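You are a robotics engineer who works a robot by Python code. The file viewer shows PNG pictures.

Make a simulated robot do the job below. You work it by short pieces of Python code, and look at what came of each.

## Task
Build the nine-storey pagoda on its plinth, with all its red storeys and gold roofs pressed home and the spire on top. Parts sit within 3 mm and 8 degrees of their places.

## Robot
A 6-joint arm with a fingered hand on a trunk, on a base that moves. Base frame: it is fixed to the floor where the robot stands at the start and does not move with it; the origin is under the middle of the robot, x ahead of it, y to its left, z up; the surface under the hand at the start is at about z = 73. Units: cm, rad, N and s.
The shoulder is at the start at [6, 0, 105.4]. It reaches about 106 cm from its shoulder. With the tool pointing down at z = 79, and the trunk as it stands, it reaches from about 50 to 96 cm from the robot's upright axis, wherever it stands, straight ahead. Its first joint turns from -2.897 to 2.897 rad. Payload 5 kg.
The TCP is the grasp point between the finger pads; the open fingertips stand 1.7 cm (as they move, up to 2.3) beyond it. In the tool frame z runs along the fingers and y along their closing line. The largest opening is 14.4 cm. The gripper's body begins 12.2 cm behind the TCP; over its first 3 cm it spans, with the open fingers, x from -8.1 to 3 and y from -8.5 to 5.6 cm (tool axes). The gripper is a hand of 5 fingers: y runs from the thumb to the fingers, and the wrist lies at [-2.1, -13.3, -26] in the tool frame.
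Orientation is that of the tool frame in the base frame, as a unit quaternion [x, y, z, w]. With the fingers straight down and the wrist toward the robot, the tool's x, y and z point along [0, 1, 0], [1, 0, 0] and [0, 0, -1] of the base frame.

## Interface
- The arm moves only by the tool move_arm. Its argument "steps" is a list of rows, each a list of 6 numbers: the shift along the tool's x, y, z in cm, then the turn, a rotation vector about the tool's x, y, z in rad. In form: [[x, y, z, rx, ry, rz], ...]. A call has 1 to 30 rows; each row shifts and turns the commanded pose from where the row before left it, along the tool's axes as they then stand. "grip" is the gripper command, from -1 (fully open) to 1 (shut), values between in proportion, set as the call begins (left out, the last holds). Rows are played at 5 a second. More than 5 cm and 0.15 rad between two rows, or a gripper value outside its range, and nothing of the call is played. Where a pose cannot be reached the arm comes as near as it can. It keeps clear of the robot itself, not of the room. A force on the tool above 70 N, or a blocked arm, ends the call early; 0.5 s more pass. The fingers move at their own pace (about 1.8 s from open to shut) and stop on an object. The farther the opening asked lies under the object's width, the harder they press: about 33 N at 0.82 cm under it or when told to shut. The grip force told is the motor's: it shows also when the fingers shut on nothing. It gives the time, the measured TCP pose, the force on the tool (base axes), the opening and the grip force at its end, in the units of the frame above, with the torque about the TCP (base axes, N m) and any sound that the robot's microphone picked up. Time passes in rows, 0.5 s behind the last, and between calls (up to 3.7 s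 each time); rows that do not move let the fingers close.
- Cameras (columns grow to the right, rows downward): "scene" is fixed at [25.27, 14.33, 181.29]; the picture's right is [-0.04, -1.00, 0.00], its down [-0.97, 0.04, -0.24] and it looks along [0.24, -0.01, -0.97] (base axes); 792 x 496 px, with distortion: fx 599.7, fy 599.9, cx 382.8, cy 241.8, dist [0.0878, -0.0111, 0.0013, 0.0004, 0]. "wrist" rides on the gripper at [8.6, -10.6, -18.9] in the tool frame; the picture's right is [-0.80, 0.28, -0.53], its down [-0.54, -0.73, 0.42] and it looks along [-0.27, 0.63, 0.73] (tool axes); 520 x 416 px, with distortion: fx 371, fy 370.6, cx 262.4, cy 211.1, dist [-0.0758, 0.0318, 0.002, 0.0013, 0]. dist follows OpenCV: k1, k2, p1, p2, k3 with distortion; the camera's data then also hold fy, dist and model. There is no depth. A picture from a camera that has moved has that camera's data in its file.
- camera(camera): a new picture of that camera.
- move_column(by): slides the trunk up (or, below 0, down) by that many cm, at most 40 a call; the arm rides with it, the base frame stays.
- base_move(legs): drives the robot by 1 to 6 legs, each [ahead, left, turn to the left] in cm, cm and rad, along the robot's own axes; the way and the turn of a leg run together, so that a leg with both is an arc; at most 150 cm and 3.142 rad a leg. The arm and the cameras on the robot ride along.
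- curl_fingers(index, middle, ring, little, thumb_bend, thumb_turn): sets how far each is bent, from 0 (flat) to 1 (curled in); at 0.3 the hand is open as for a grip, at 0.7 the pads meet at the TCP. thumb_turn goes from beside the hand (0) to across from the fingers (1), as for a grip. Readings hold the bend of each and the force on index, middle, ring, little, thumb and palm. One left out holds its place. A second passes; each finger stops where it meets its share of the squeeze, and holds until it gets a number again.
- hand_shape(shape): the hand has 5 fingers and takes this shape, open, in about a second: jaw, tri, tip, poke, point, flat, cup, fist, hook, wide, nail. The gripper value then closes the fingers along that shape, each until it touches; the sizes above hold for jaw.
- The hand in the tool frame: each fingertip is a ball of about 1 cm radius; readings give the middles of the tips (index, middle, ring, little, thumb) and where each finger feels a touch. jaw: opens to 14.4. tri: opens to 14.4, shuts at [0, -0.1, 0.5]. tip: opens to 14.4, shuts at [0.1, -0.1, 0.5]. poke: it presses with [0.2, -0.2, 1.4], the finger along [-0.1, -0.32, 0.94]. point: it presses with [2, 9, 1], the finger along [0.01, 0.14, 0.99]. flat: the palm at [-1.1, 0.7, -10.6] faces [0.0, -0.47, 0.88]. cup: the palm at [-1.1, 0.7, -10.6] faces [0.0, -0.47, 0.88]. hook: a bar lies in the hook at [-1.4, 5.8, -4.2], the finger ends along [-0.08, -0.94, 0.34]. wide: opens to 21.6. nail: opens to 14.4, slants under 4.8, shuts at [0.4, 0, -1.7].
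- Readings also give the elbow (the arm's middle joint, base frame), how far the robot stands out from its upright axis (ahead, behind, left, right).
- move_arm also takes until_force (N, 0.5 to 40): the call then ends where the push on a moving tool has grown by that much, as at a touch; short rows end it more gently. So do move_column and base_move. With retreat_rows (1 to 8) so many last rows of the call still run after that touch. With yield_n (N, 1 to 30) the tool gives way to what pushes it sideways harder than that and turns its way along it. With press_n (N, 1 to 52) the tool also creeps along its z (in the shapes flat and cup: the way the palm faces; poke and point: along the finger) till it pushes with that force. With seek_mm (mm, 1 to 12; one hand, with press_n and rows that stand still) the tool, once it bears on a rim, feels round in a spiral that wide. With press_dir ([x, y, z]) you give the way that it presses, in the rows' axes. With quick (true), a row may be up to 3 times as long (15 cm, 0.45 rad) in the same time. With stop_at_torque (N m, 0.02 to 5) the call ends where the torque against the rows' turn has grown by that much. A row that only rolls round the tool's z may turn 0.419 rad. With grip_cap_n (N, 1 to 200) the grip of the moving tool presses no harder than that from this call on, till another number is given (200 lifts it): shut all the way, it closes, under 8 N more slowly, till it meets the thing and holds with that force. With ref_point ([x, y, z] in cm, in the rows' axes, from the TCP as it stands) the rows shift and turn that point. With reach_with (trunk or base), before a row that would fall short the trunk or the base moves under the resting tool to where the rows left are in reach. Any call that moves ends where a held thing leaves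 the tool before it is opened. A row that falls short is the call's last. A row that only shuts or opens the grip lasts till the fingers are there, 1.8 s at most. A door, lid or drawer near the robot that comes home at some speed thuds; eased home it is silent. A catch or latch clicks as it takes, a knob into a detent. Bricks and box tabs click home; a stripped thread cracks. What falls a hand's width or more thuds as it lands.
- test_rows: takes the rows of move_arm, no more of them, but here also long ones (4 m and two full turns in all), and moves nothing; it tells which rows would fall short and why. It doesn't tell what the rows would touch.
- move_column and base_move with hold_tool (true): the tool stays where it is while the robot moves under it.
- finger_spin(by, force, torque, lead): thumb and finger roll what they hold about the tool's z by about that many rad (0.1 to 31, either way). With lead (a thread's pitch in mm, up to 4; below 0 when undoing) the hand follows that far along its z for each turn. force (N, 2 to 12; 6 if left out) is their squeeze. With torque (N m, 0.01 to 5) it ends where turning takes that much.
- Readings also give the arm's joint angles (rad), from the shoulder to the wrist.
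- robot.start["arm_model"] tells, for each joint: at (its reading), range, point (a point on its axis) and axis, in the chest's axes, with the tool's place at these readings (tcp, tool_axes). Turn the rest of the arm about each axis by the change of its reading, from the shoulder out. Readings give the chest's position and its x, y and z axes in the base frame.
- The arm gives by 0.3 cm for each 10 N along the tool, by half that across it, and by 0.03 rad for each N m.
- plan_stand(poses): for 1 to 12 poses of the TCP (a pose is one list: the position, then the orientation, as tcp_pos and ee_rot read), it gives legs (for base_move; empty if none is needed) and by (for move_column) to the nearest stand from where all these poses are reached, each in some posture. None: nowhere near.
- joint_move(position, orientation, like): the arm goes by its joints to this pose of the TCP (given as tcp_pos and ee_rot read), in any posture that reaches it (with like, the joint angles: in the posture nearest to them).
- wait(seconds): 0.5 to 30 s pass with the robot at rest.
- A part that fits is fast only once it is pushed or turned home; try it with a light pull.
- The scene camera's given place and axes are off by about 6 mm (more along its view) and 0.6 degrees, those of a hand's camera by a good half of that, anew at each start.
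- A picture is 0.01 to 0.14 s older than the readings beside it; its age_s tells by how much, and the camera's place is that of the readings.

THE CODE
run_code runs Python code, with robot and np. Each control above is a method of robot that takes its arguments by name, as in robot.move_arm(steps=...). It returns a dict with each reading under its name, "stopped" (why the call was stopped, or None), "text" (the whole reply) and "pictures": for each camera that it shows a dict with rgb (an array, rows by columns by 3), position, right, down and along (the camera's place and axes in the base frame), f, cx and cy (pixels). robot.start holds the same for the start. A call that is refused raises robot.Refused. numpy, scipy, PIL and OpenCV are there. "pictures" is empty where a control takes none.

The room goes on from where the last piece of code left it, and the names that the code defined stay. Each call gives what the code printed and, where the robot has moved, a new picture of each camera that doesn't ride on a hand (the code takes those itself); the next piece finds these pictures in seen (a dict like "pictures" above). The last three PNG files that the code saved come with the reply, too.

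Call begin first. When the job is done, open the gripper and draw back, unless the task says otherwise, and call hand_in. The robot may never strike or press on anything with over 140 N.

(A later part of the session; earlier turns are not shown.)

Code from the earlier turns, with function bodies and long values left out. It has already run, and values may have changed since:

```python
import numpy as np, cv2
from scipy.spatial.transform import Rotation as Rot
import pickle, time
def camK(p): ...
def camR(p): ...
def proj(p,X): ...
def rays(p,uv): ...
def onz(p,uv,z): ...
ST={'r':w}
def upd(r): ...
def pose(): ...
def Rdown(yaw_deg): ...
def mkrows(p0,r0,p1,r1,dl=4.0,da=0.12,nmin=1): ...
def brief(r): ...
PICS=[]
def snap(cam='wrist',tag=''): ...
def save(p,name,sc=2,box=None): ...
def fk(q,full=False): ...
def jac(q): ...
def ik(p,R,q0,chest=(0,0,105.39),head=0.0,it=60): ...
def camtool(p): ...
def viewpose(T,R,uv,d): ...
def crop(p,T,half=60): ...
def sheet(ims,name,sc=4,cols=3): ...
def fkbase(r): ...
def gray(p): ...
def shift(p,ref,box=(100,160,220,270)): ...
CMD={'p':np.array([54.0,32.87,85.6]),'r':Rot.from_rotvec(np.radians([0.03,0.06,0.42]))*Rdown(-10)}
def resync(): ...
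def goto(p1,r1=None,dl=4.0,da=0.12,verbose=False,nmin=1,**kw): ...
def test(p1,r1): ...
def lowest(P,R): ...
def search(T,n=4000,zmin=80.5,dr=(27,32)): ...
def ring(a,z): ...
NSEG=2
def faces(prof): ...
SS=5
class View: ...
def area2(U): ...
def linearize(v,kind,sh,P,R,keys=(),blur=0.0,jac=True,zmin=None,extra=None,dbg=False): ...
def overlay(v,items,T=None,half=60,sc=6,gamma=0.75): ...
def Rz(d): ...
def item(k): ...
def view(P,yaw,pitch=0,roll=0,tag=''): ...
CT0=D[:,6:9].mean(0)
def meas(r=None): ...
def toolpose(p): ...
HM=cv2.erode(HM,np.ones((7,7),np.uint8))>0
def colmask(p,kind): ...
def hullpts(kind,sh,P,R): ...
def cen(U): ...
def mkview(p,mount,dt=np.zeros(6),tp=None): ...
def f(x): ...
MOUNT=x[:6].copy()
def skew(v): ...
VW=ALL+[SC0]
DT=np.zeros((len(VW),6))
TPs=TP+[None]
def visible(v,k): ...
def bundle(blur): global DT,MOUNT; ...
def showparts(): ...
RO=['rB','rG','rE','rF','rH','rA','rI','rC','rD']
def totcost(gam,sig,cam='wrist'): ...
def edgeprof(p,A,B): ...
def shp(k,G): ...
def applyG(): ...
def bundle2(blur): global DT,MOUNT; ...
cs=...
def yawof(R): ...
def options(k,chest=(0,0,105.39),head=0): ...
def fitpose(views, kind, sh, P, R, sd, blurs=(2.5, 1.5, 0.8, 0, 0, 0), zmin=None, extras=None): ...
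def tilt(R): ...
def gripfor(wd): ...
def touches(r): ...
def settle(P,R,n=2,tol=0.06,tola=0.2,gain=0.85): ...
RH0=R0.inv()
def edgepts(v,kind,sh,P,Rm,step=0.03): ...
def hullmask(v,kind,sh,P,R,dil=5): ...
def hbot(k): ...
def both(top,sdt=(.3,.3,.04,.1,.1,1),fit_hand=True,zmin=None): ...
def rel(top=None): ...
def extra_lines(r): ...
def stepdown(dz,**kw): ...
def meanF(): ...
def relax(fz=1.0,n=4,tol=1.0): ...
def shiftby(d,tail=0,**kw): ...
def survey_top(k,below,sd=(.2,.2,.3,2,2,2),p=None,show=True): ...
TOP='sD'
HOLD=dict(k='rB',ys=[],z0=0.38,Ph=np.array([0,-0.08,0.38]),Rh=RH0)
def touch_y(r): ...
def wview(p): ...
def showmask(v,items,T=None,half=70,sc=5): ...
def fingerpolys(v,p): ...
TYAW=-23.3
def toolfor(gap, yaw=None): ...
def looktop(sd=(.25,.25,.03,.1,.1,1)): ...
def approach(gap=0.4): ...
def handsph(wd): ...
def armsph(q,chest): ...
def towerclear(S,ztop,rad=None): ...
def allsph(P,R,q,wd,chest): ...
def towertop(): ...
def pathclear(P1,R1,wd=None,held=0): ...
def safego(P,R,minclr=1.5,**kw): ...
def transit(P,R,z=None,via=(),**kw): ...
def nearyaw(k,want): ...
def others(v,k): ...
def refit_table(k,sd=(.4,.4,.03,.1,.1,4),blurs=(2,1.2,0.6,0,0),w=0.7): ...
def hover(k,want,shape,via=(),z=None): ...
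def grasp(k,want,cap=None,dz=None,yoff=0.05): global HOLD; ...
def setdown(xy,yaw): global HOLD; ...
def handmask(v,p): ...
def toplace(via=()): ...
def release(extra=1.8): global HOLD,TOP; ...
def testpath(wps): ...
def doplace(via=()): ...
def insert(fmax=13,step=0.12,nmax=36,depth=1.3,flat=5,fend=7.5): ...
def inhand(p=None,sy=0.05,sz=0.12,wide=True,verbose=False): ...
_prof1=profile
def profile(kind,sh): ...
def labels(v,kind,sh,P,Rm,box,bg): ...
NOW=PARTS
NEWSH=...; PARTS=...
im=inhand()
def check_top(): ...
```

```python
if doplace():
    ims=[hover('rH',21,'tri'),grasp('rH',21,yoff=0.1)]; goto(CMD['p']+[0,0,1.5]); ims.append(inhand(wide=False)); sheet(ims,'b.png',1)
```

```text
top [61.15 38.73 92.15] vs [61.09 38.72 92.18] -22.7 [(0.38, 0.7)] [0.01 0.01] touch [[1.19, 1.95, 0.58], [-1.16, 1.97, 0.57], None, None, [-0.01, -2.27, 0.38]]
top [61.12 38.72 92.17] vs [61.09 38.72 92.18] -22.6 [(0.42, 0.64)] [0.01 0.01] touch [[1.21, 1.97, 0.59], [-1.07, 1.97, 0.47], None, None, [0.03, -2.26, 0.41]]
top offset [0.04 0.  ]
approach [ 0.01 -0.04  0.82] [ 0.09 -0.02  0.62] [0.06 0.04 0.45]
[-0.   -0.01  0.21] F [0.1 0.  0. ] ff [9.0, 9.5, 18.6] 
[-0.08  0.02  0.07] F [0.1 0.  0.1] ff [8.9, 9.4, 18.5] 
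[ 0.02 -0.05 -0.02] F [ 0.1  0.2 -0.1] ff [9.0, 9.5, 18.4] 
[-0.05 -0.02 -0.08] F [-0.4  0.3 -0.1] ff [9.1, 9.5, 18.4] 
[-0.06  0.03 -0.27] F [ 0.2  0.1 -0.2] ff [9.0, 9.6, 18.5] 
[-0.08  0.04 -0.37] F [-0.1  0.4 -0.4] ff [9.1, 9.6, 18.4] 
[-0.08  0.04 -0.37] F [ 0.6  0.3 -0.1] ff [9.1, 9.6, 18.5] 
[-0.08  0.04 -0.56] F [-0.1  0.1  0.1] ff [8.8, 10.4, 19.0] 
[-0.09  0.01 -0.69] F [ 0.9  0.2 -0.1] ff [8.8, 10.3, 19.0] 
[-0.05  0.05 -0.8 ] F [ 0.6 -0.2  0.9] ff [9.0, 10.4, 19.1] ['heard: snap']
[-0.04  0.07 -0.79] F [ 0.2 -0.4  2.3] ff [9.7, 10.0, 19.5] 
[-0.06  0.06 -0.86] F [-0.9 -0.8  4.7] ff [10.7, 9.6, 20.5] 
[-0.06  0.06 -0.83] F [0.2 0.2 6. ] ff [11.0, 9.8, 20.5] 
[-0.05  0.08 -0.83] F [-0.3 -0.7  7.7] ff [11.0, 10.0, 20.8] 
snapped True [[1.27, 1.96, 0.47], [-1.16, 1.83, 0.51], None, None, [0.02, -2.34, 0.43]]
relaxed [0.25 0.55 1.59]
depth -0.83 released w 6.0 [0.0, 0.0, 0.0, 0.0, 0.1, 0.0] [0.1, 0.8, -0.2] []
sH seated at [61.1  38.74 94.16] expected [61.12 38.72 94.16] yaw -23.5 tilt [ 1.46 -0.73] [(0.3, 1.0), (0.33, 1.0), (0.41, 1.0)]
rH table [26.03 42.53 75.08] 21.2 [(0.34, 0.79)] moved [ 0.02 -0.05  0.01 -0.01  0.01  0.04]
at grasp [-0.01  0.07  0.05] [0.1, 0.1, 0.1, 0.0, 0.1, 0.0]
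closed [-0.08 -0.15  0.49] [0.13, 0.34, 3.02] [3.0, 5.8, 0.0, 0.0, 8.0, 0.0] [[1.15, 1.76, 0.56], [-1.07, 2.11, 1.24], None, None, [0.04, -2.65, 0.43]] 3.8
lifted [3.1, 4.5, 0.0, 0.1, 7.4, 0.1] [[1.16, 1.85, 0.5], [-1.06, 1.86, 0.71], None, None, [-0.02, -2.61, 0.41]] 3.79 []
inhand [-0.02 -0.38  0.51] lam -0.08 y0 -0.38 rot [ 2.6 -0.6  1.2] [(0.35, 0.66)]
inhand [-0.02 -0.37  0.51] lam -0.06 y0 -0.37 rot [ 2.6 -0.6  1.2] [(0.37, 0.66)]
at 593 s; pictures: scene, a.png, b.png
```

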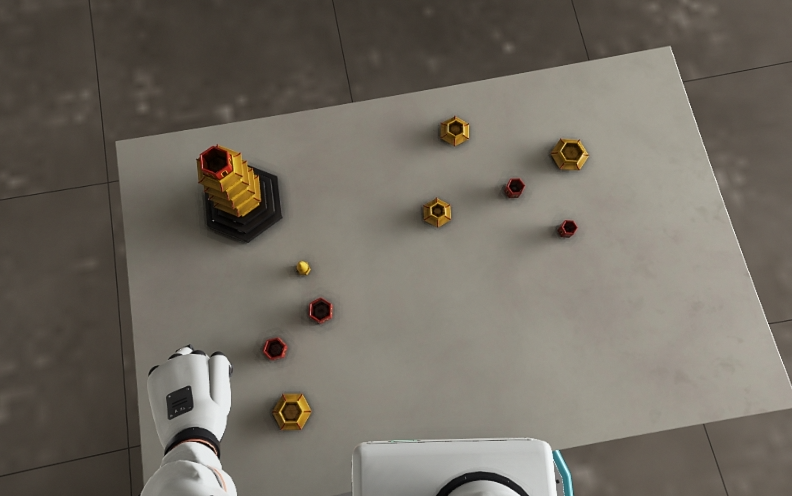

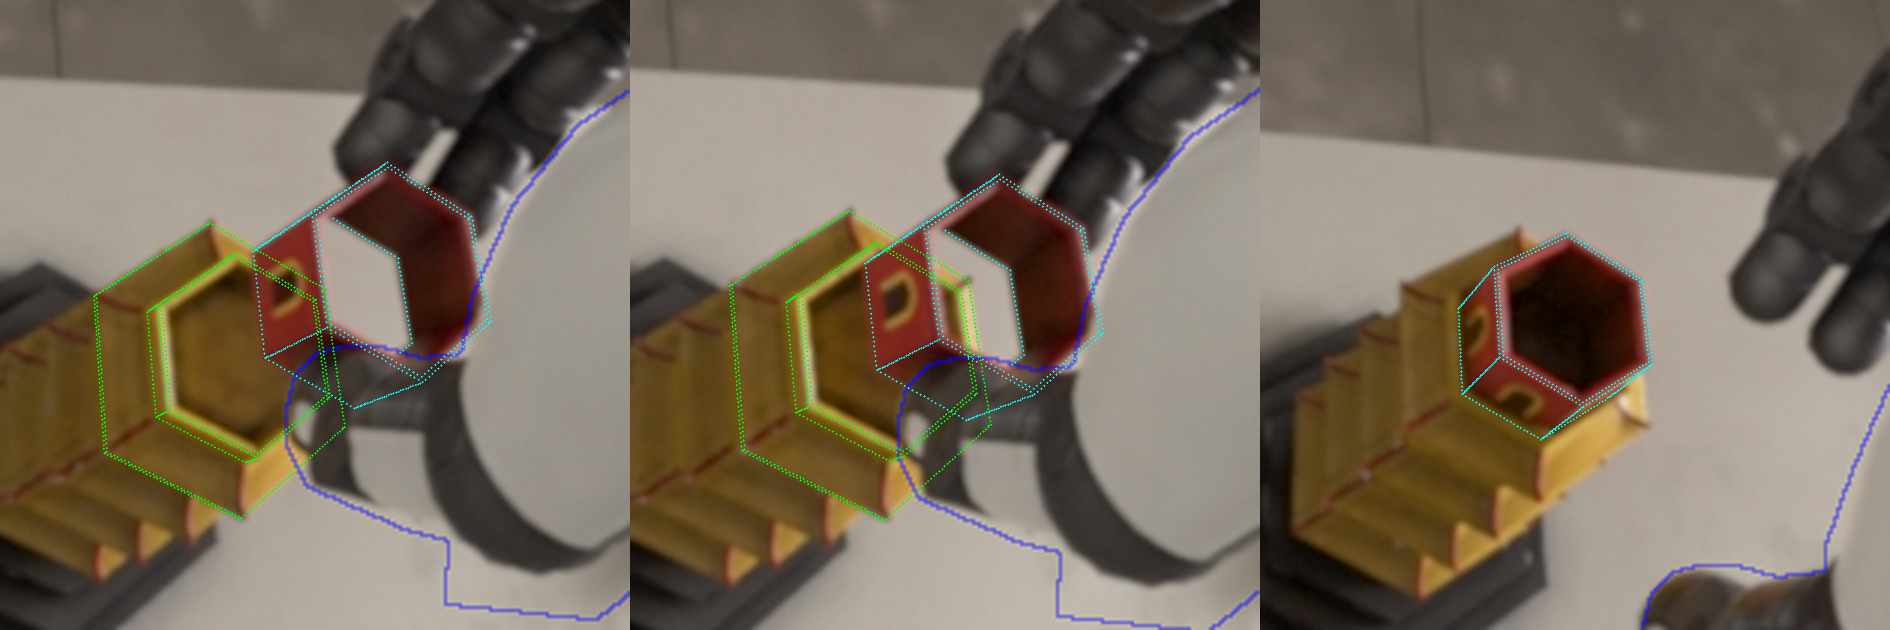

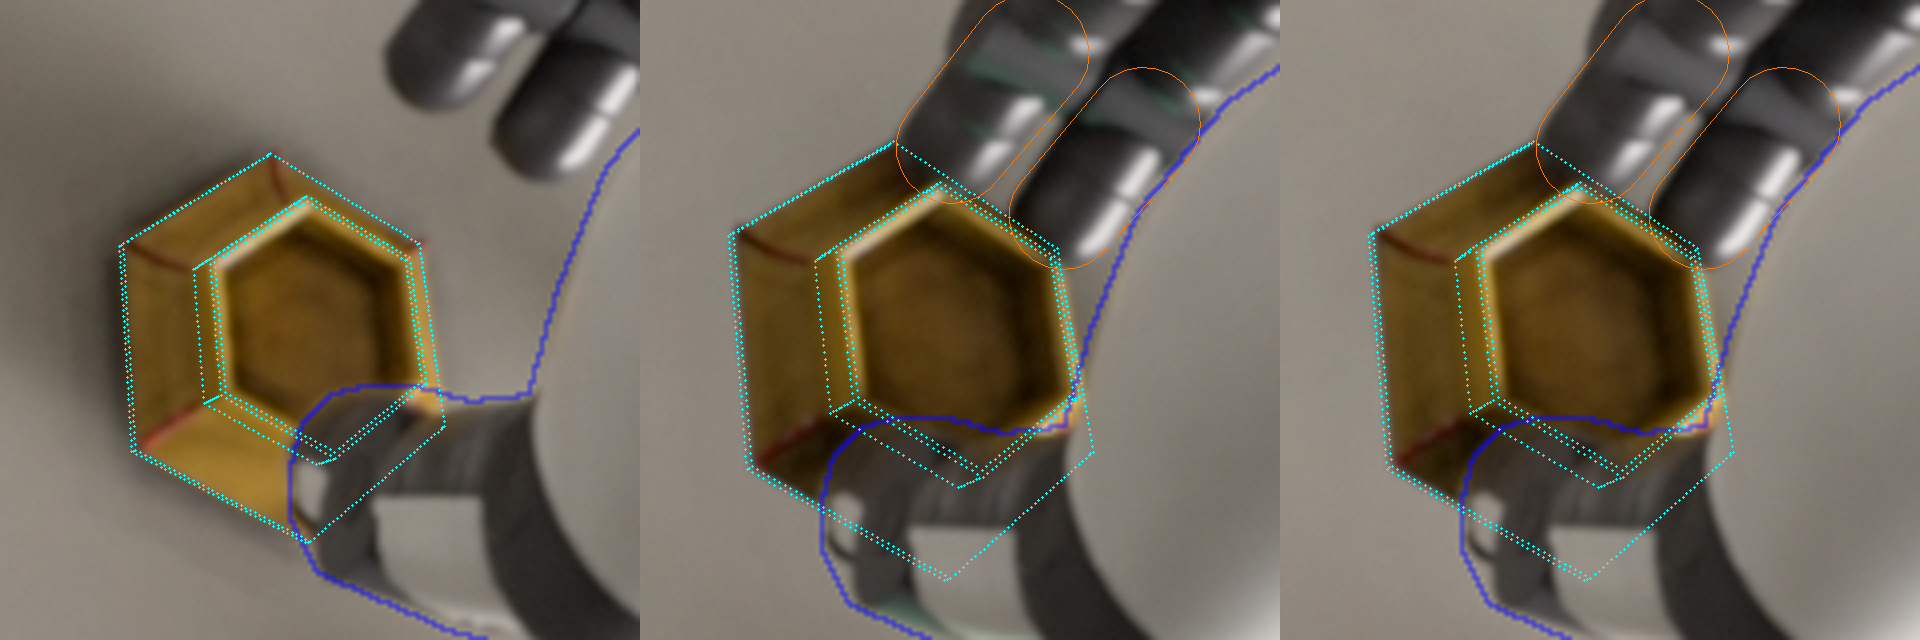

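```python
if doplace():
    ims=[hover('sG',-33,'tri'),grasp('sG',-33)]; sheet(ims,'b.png',1)
```

```text
top [61.06 38.67 94.16] vs [61.11 38.73 94.16] -23.3 [(0.27, 0.52)] [0.02 0.02] touch [[1.26, 1.93, 0.49], [-1.19, 1.73, 0.65], None, None, [-0.04, -2.47, 0.42]]
top [61.11 38.67 94.16] vs [61.11 38.73 94.16] -23.3 [(0.27, 0.33)] [0.02 0.02] touch [[1.19, 1.94, 0.58], [-1.14, 1.82, 0.62], None, None, [-0.03, -2.56, 0.38]]
top offset [-0.03 -0.06]
approach [-0.06 -0.02  0.94] [-0.   -0.06  0.8 ] [ 0.   -0.01  0.44]
[-0.03 -0.02  0.22] F [ 0.6 -0.  -0.1] ff [3.3, 4.5, 7.9] 
[-0.04  0.08  0.13] F [-0.1  0.1 -0.3] ff [3.3, 4.4, 7.6] 
[-0.06 -0.   -0.  ] F [-0.2 -0.1 -0.2] ff [3.7, 3.9, 7.4] 
[-0.03  0.11 -0.17] F [ 0.1 -0.1 -0.5] ff [3.6, 3.9, 7.4] 
[-0.07  0.08 -0.23] F [ 0.2 -0.3 -0.3] ff [3.7, 3.9, 7.5] 
[-0.04  0.06 -0.3 ] F [ 0.1 -0.1  0.6] ff [3.6, 4.6, 7.5] 
[-0.05  0.03 -0.3 ] F [ 0.4 -0.8  1.9] ff [3.3, 7.8, 7.7] ['heard: snap']
[-0.02  0.05 -0.33] F [ 0.6 -0.7  4.2] ff [3.2, 8.7, 7.9] 
[-0.1  -0.01 -0.36] F [ 0.8 -0.8  6.2] ff [3.2, 9.5, 8.1] 
[-0.05 -0.05 -0.4 ] F [ 0.1 -1.2  7.9] ff [3.1, 10.1, 8.8] 
snapped True [[1.3, 1.85, 0.56], [-1.58, 2.18, 1.31], None, None, [-0.01, -2.6, 0.5]]
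relaxed [0.55 0.01 1.17]
depth -0.36 released w 6.28 [0.0, 0.0, 0.0, 0.0, 0.1, 0.1] [0.3, -0.4, 0.0] []
rH seated at [61.09 38.71 95.68] expected [61.1  38.7  95.76] yaw -23.2 tilt [1.   0.23] [(0.42, 0.97), (0.51, 1.0), (0.47, 1.0)]
sG table [40.13 24.34 75.76] 27.0 [(0.28, 0.85)] moved [-0.02 -0.02 -0.01  0.01 -0.01  0.36]
at grasp [-0.03 -0.05 -0.08] [0.0, 0.1, 0.1, 0.0, 0.0, 0.1]
closed [ 0.08 -0.07 -0.48] [0.24, -0.09, 0.54] [8.1, 4.8, 0.1, 0.1, 13.3, 0.0] [[1.19, 1.75, 0.59], [-0.89, 1.89, 0.5], None, None, [0.11, -2.01, 0.41]] 3.25
lifted [8.0, 4.9, 0.0, 0.1, 13.1, 0.1] [[1.18, 1.68, 0.53], [-0.8, 1.92, 0.56], None, None, [-0.08, -2.03, 0.38]] 3.25 []
inhand [ 0.09 -0.11 -0.44] lam -0.22 y0 -0.11 rot [ 0.7 -0.6 -3.5] [(0.27, 0.73)]
at 634 s; pictures: scene, a.png, b.png
```

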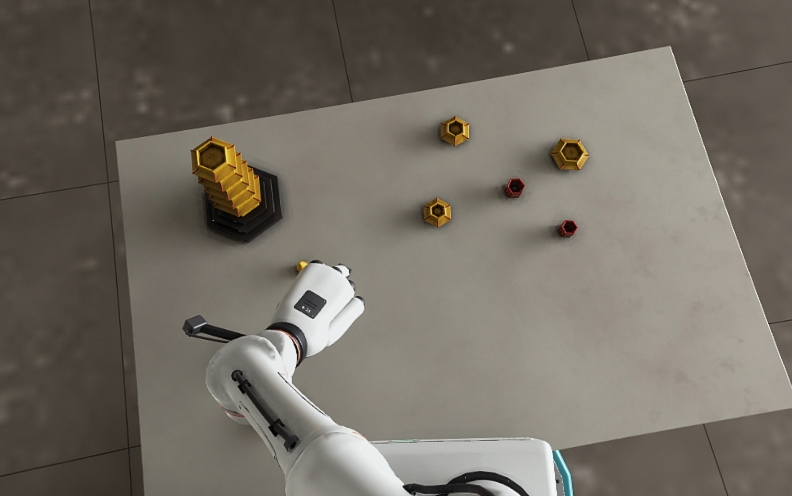

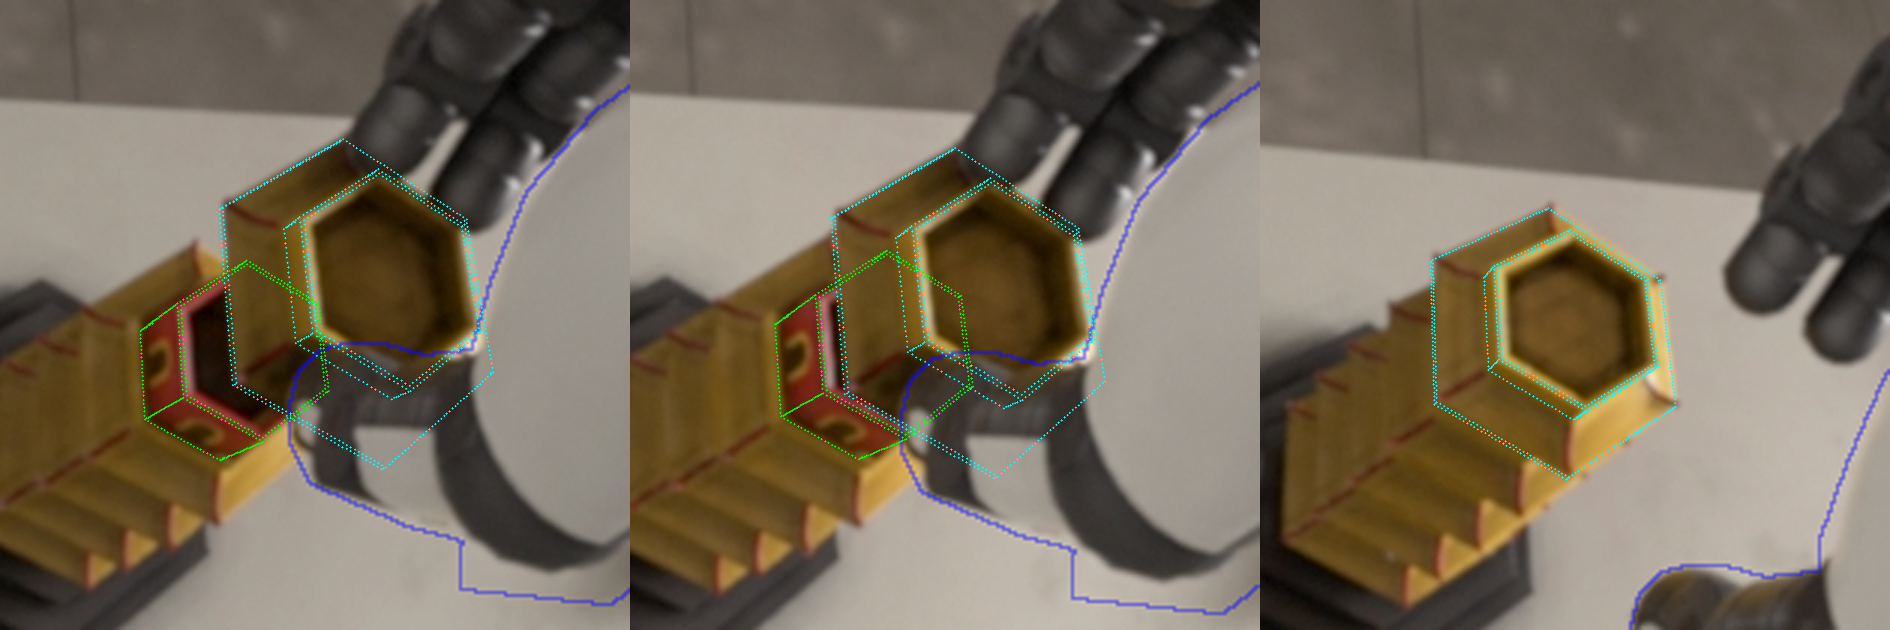

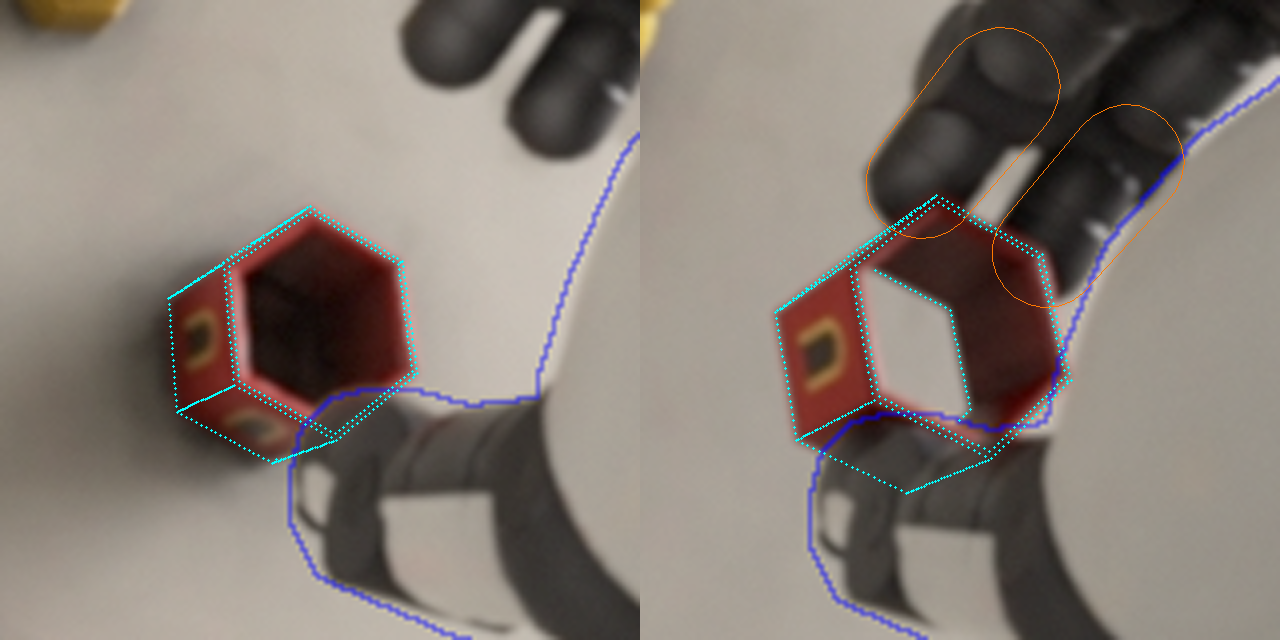

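```python
if doplace():
    ims=[hover('rA',-66,'tri',via=[((64,10),-45)]),grasp('rA',-66,yoff=0.1)]; goto(CMD['p']+[0,0,1.5]); ims.append(inhand(wide=False)); sheet(ims,'b.png',1)
```

```text
top [61.14 38.71 95.72] vs [61.09 38.71 95.73] -23.6 [(0.46, 0.69)] [0.01 0.01] touch [[1.27, 1.65, 0.67], [-0.82, 1.86, 0.51], None, None, [-0.05, -2.03, 0.38]]
top [61.19 38.67 95.71] vs [61.09 38.71 95.73] -23.3 [(0.45, 0.62)] [0.01 0.02] touch [[1.22, 1.67, 0.49], [-0.83, 1.91, 0.56], None, None, [0.03, -1.99, 0.37]]
top offset [ 0.07 -0.02]
approach [ 0.25 -0.05  0.86] [-0.04 -0.05  0.55] [-0.03 -0.    0.5 ]
[-0.04  0.06  0.36] F [-0.1  0.4 -0.2] ff [8.0, 5.8, 13.2] 
[0.08 0.05 0.26] F [ 0.1  0.3 -0.4] ff [7.9, 6.2, 13.6] 
[0.05 0.03 0.1 ] F [ 0.2 -0.1 -0.4] ff [7.9, 6.0, 13.7] 
[ 0.03  0.07 -0.03] F [-0.2 -0.2 -0.4] ff [8.0, 6.1, 13.6] 
[-0.03  0.14 -0.12] F [ 0.  -0.3 -0.2] ff [8.0, 6.2, 13.6] 
[ 0.01  0.07 -0.24] F [-0.   0.2  0.1] ff [8.1, 6.3, 13.5] 
[-0.01  0.1  -0.36] F [ 0.1 -0.1 -0.4] ff [8.2, 5.9, 13.3] 
[-0.05  0.06 -0.54] F [ 0.3  0.  -0.3] ff [8.2, 5.9, 13.4] 
[-0.06  0.05 -0.62] F [ 0.2 -0.4  0.3] ff [8.2, 6.0, 13.1] 
[-0.06  0.06 -0.76] F [ 0.2 -0.3  1.1] ff [8.3, 6.2, 13.3] 
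[-0.03  0.08 -0.78] F [-0.1 -0.6  2.5] ff [11.1, 8.6, 17.9] ['heard: snap']
[-0.03  0.09 -0.78] F [-0.4 -0.5  4.3] ff [11.4, 9.2, 18.6] 
[-0.02  0.11 -0.78] F [ 0.  -0.6  5.9] ff [11.5, 9.6, 18.9] 
[-0.02  0.12 -0.78] F [-0.3 -0.6  7.8] ff [11.5, 10.0, 19.3] 
snapped True [[1.07, 1.68, 0.57], [-0.91, 2.0, 0.65], None, None, [-0.06, -2.0, 0.41]]
relaxed [-0.24  0.3   0.82]
depth -0.76 released w 5.5 [0.0, 0.0, 0.0, 0.0, 0.0, 0.0] [0.1, -0.4, -0.4] []
sG seated at [61.15 38.75 97.66] expected [61.13 38.7  97.66] yaw -23.0 tilt [ 3.24 -0.18] [(0.32, 1.0), (0.33, 1.0), (0.42, 1.0)]
rA table [ 68.92 -23.05  75.06] -65.5 [(0.33, 0.79)] moved [ 0.   -0.14 -0.01  0.01  0.    0.19]
at grasp [ 0.05  0.07 -0.02] [0.1, 0.0, 0.0, 0.0, 0.0, 0.0]
closed [-0.18 -0.09  0.43] [0.17, 0.11, 2.33] [3.1, 5.0, 0.0, 0.1, 7.8, 0.1] [[1.03, 1.74, 0.46], [-0.99, 1.83, 1.1], None, None, [-0.07, -2.34, 0.47]] 3.45
lifted [3.3, 4.2, 0.0, 0.0, 7.2, 0.0] [[1.04, 1.64, 0.54], [-1.09, 1.65, 0.85], None, None, [-0.02, -2.3, 0.5]] 3.46 []
inhand [-0.09 -0.34  0.49] lam -0.09 y0 -0.33 rot [3.4 0.4 2.6] [(0.26, 0.66)]
inhand [-0.1  -0.33  0.49] lam -0.01 y0 -0.31 rot [3.7 0.4 2.7] [(0.25, 0.65)]
at 682 s; pictures: scene, a.png, b.png
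```

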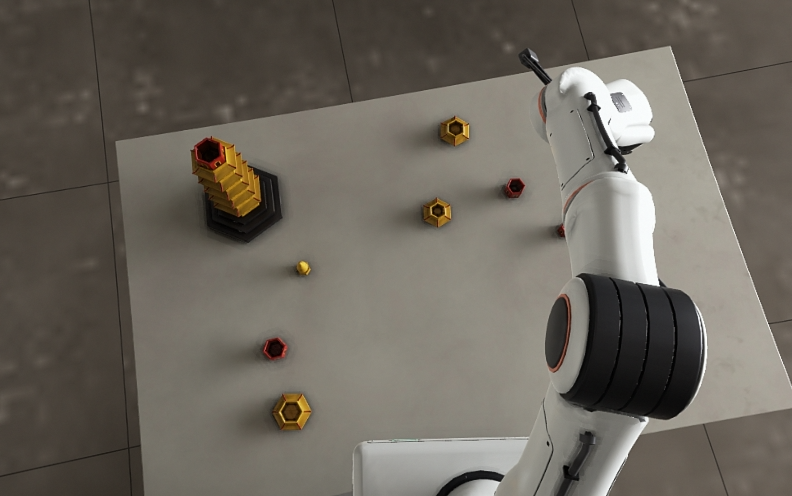

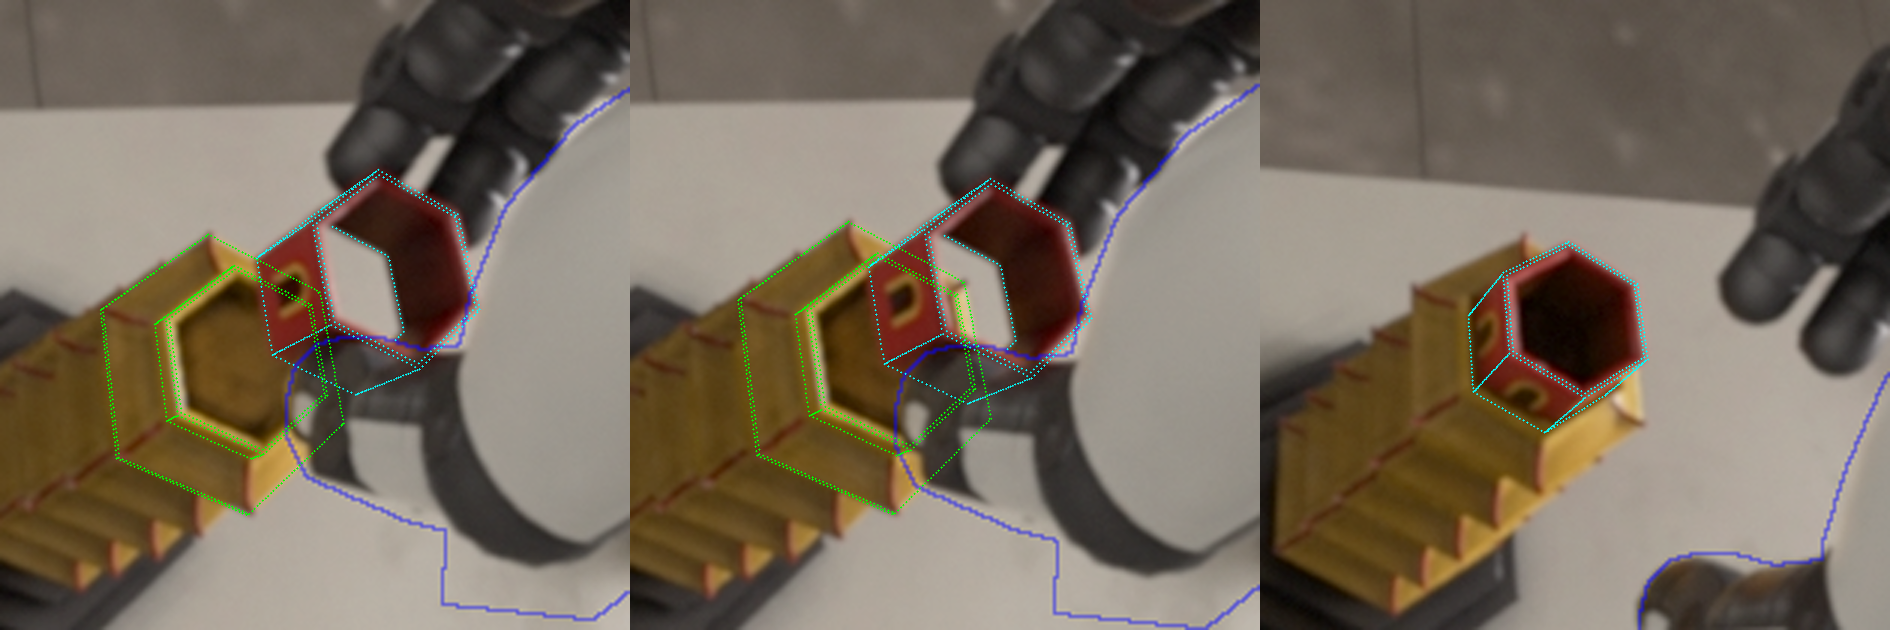

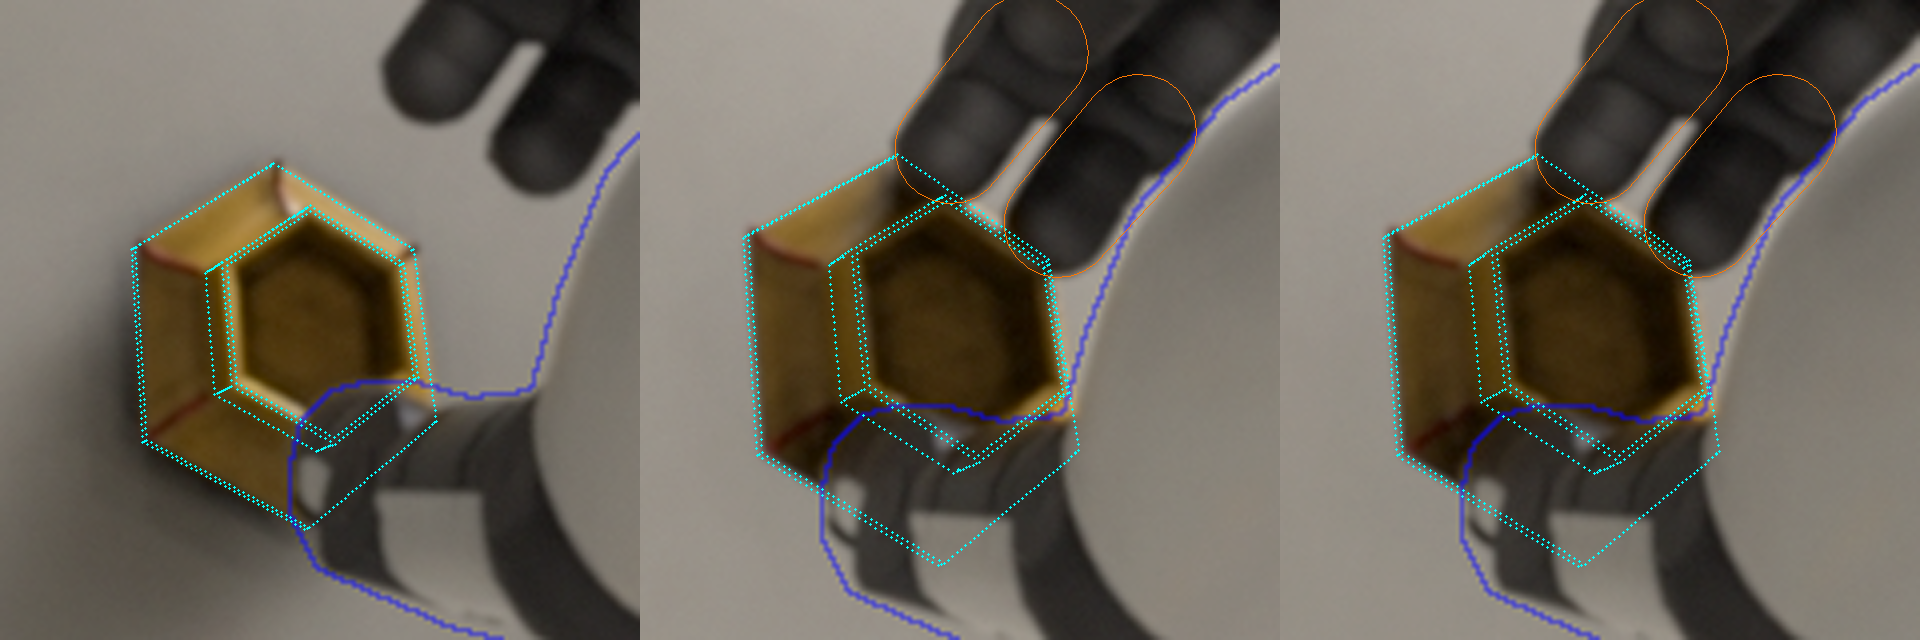

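```python
if doplace(via=[((64,10),-45)]):
    ims=[hover('sI',-47,'tri'),grasp('sI',-47)]; sheet(ims,'b.png',1)
```

```text
top [61.13 38.7  97.66] vs [61.14 38.72 97.66] -23.1 [(0.34, 0.57)] [0.02 0.02] touch [[1.06, 1.72, 0.47], [-1.27, 1.65, 0.69], None, None, [0.07, -2.26, 0.56]]
top [61.15 38.66 97.66] vs [61.14 38.72 97.66] -23.1 [(0.23, 0.42)] [0.02 0.02] touch [[0.97, 1.75, 0.48], [-1.2, 1.7, 0.71], None, None, [-0.07, -2.28, 0.52]]
top offset [ 0.   -0.04]
approach [-0.11  0.08  0.87] [-0.02 -0.02  0.63] [0.06 0.01 0.34]
[0.09 0.02 0.22] F [ 0.1  0.2 -0.8] ff [3.3, 3.7, 6.8] 
[ 0.1  -0.02  0.08] F [-0.   0.1 -0.6] ff [3.2, 3.8, 6.7] 
[0.08 0.02 0.02] F [-0.4 -0.1  0.3] ff [3.2, 3.8, 7.0] 
[ 0.02 -0.04 -0.15] F [-0.4  0.2 -0.4] ff [3.0, 3.2, 6.9] 
[-0.06 -0.04 -0.29] F [-0.5  0.5 -0.2] ff [3.1, 3.5, 7.0] 
[-0.06 -0.02 -0.31] F [-0.2 -0.  -0.5] ff [3.3, 3.7, 7.0] 
[-0.04 -0.05 -0.34] F [-0.5  0.3  2.4] ff [3.1, 4.2, 8.5] ['heard: snap']
[-0.08  0.03 -0.34] F [ 0.1 -0.1  4.3] ff [3.1, 5.5, 8.8] 
[ 0.01  0.03 -0.33] F [-0.8 -0.2  6. ] ff [3.0, 5.6, 9.9] 
[-0.01 -0.02 -0.34] F [-0.8  0.1  8.1] ff [3.0, 6.8, 10.1] 
snapped True [[0.99, 1.7, 0.5], [-0.9, 1.92, 1.21], None, None, [-0.16, -2.82, 0.93]]
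relaxed [ 0.02 -0.14  1.01]
depth -0.35 released w 5.78 [0.0, 0.1, 0.0, 0.1, 0.0, 0.0] [-0.1, -0.6, 0.0] []
rA seated at [61.14 38.72 99.23] expected [61.14 38.7  99.27] yaw -22.2 tilt [1.1  0.11] [(0.47, 0.98), (0.43, 1.0), (0.54, 1.0)]
sI table [33.72 32.31 75.66] 13.0 [(0.17, 0.87)] moved [ 0.02  0.01 -0.01  0.01 -0.01  0.3 ]
at grasp [-0.    0.03 -0.03] [0.0, 0.0, 0.0, 0.0, 0.0, 0.1]
closed [-0.04  0.03 -0.21] [0.07, -0.15, 0.57] [8.1, 7.7, 0.0, 0.0, 15.1, 0.0] [[1.12, 1.36, 0.61], [-0.92, 1.5, 0.56], None, None, [-0.03, -2.03, 0.34]] 2.63
lifted [8.3, 6.7, 0.0, 0.0, 15.1, 0.0] [[0.91, 1.41, 0.61], [-0.89, 1.51, 0.55], None, None, [0.09, -2.03, 0.41]] 2.63 []
inhand [-0.01 -0.26 -0.18] lam -0.34 y0 -0.28 rot [ 0.1 -1.  -2.3] [(0.21, 0.71)]
at 725 s; pictures: scene, a.png, b.png
```

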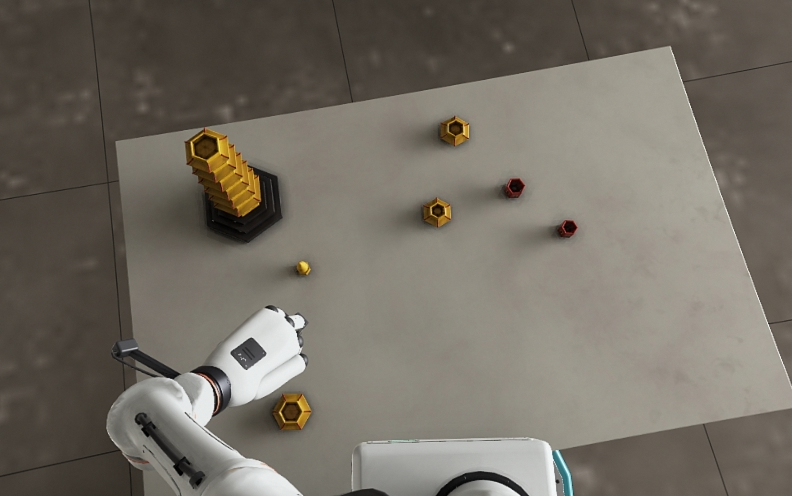

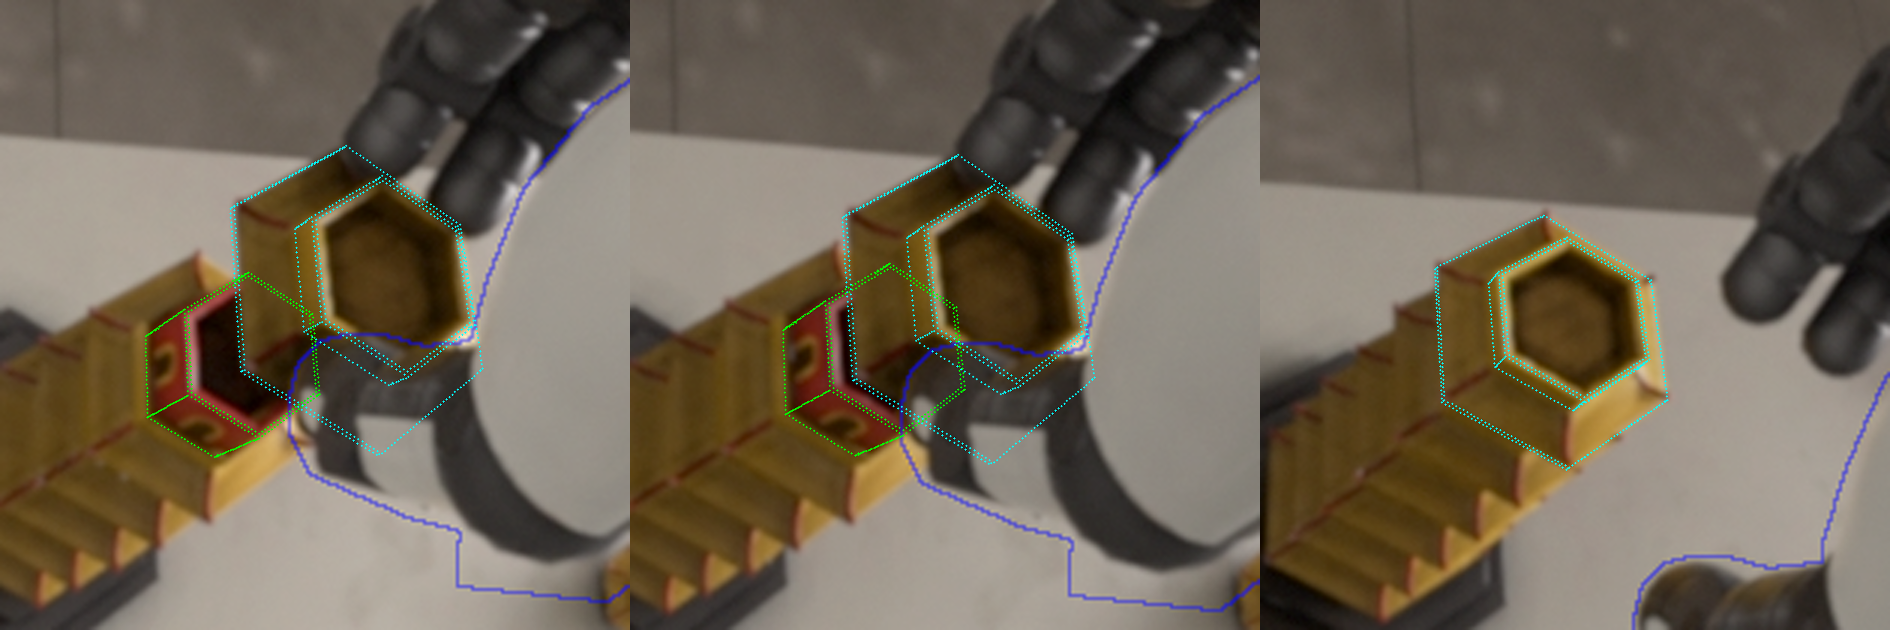

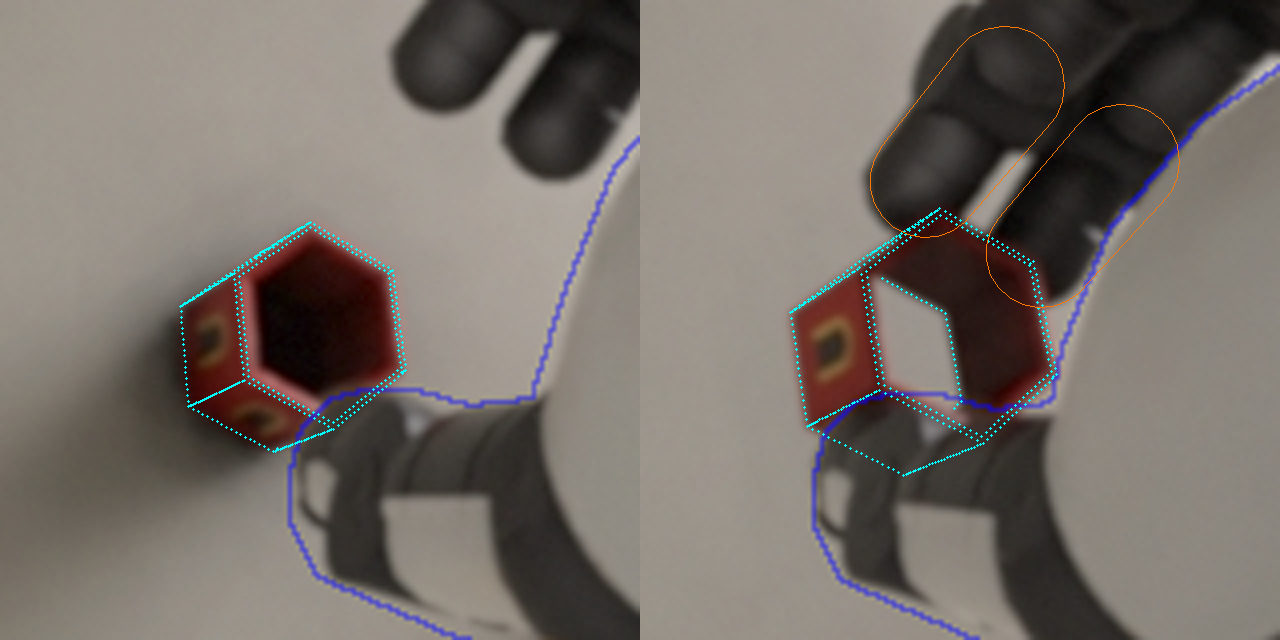

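```python
if doplace():
    im=hover('rI',-61,'tri',via=[((40,34),-40)]); print(ST['r']['joint angles'],ST['r']['chest position']); save(PICS[-1],'b.png',1.5)
```

```text
top [61.14 38.75 99.23] vs [61.14 38.7  99.25] -22.4 [(0.45, 0.71)] [0.01 0.02] touch [[1.11, 1.4, 0.56], [-0.93, 1.54, 0.5], None, None, [0.15, -2.03, 0.45]]
top [61.14 38.67 99.26] vs [61.14 38.7  99.25] -22.8 [(0.45, 0.64)] [0.01 0.02] touch [[1.12, 1.49, 0.54], [-0.85, 1.52, 0.55], None, None, [0.13, -2.02, 0.39]]
top offset [0. 0.]
approach [ 0.03 -0.05  0.76] [ 0.02 -0.09  0.64] [0.04 0.01 0.38]
[0.06 0.05 0.26] F [0.1 0.1 0.1] ff [10.8, 8.6, 19.8] 
[0.11 0.01 0.15] F [-0.1  0.  -0.5] ff [10.4, 8.8, 19.1] 
[ 0.06  0.03 -0.04] F [-0.1  0.2  0.3] ff [10.5, 8.3, 18.8] 
[ 0.03  0.   -0.13] F [ 0.2 -0.1 -0.1] ff [10.7, 8.2, 18.8] 
[ 0.06  0.01 -0.31] F [-0.1 -0.1  0.3] ff [10.6, 8.3, 18.8] 
[-0.01  0.04 -0.47] F [ 0.4 -0.4  0.1] ff [10.6, 8.4, 18.7] 
[ 0.07  0.03 -0.41] F [-0.1 -0.2 -0.1] ff [10.8, 8.0, 18.7] 
[ 0.04  0.02 -0.53] F [-0.3 -0.5 -0. ] ff [11.1, 7.2, 18.3] 
[-0.01  0.02 -0.67] F [-0.2 -0.1  0.1] ff [11.1, 7.3, 18.3] 
[ 0.01 -0.   -0.67] F [ 0.  -0.1  2. ] ff [10.9, 10.8, 18.4] 
[ 0.01  0.02 -0.68] F [-0.2 -0.8  4.6] ff [10.6, 12.9, 18.4] 
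[ 0.03  0.   -0.76] F [ 0.3 -1.1  5.9] ff [10.5, 14.5, 18.8] 
[ 0.06  0.09 -0.67] F [ 0.1 -0.8  8. ] ff [10.3, 16.6, 19.2] 
[ 0.16  0.15 -0.8 ] F [-0.  -1.5  9.3] ff [10.1, 17.6, 19.7] 
[ 0.15  0.01 -0.72] F [ 0.1 -1.5 10.9] ff [10.1, 18.7, 20.2] 
[ 0.13 -0.03 -0.76] F [ 0.3 -1.  12.5] ff [10.2, 24.7, 20.9] ['heard: snap']
snapped True [[1.06, 1.41, 0.56], [-0.96, 1.62, 1.22], None, None, [0.11, -1.99, 0.41]]
relaxed [-0.44  0.43  2.93]
depth -0.69 released w 5.17 [0.2, 0.1, 0.0, 0.1, 0.1, 0.0] [0.6, 0.1, 1.1] []
sI seated at [ 61.19  38.73 101.04] expected [ 61.14  38.71 101.13] yaw -22.1 tilt [ 2.66 -0.03] [(0.29, 1.0), (0.34, 1.0), (0.43, 1.0)]
rI table [23.23 29.31 75.08] -1.1 [(0.32, 0.81)] moved [ 0.07 -0.04 -0.    0.01  0.01 -0.15]
[-1.354, 0.307, 0.0, 2.236, -0.836, 1.365, 2.335] [0.11, 0.13, 105.45]
at 768 s; pictures: scene, a.png, b.png
```

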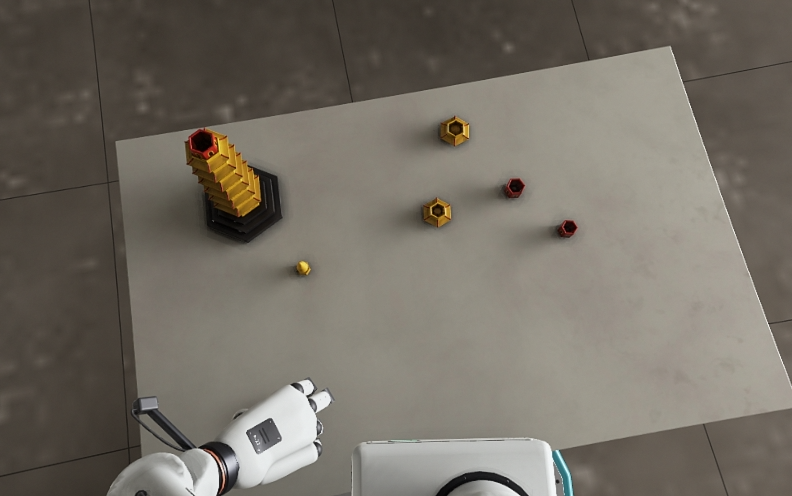

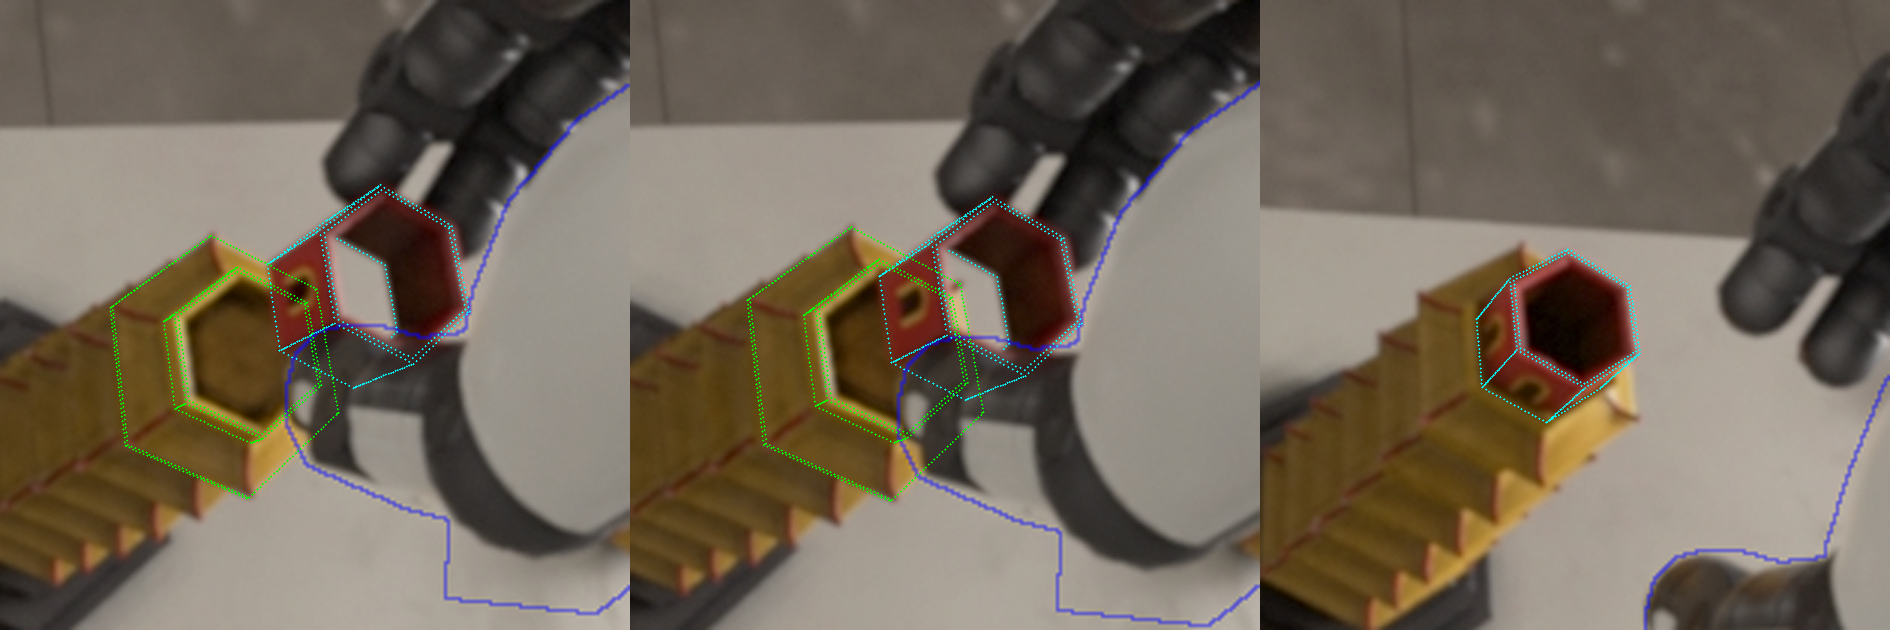

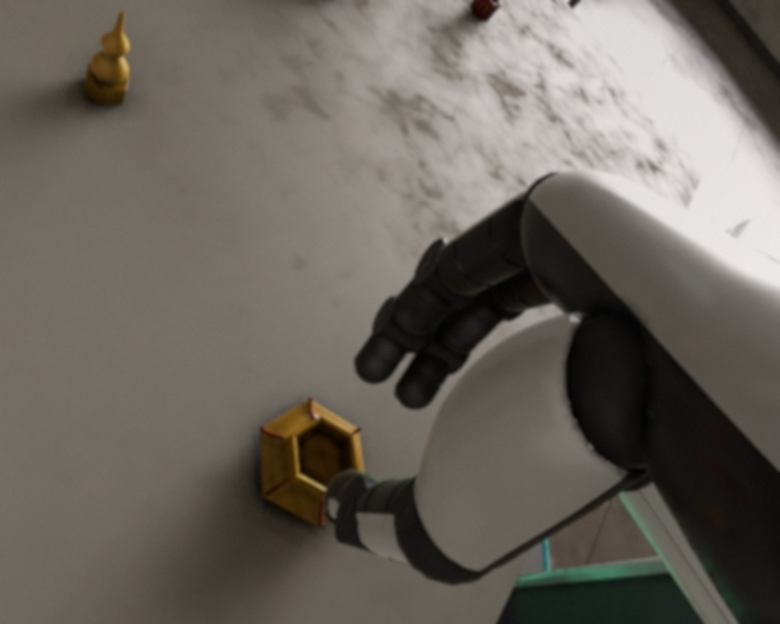

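```python
PARTS['sI']['P'][2]=101.06
im1=grasp('rI',-61,yoff=0.1)
transit([36,24,84],Rdown(-55),z=84,dl=2.5); im2=inhand(); print(ST['r']['touch'],ST['r']['finger forces']); sheet([im1,im2],'a.png',1.3)
```

```text
at grasp [0.08 0.07 0.05] [0.0, 0.0, 0.0, 0.0, 0.0, 0.1]
closed [-0.01 -0.15  0.52] [-0.25, -0.21, 2.96] [3.9, 5.3, 0.1, 0.0, 8.8, 0.0] [[1.01, 1.33, 0.42], [-0.9, 1.67, 1.39], None, None, [-0.3, -2.71, 1.12]] 2.84
lifted [4.3, 4.7, 0.0, 0.0, 8.7, 0.0] [[0.99, 1.39, 0.5], [-1.0, 1.45, 0.87], None, None, [-0.41, -2.79, 1.12]] 2.9 []
inhand [ 0.04 -0.35  0.5 ] lam 0.03 y0 -0.35 rot [6.6 0.1 2.1] [(0.23, 0.66)]
inhand [-0.02 -0.29  0.62] lam 0.02 y0 -0.26 rot [5.3 0.1 2.5] [(0.28, 0.7)]
[[0.95, 1.54, 0.49], [-0.9, 1.67, 1.04], None, None, [-0.4, -2.79, 1.19]] [4.7, 4.1, 0.0, 0.0, 8.7, 0.1]
at 779 s; pictures: scene, a.png
```

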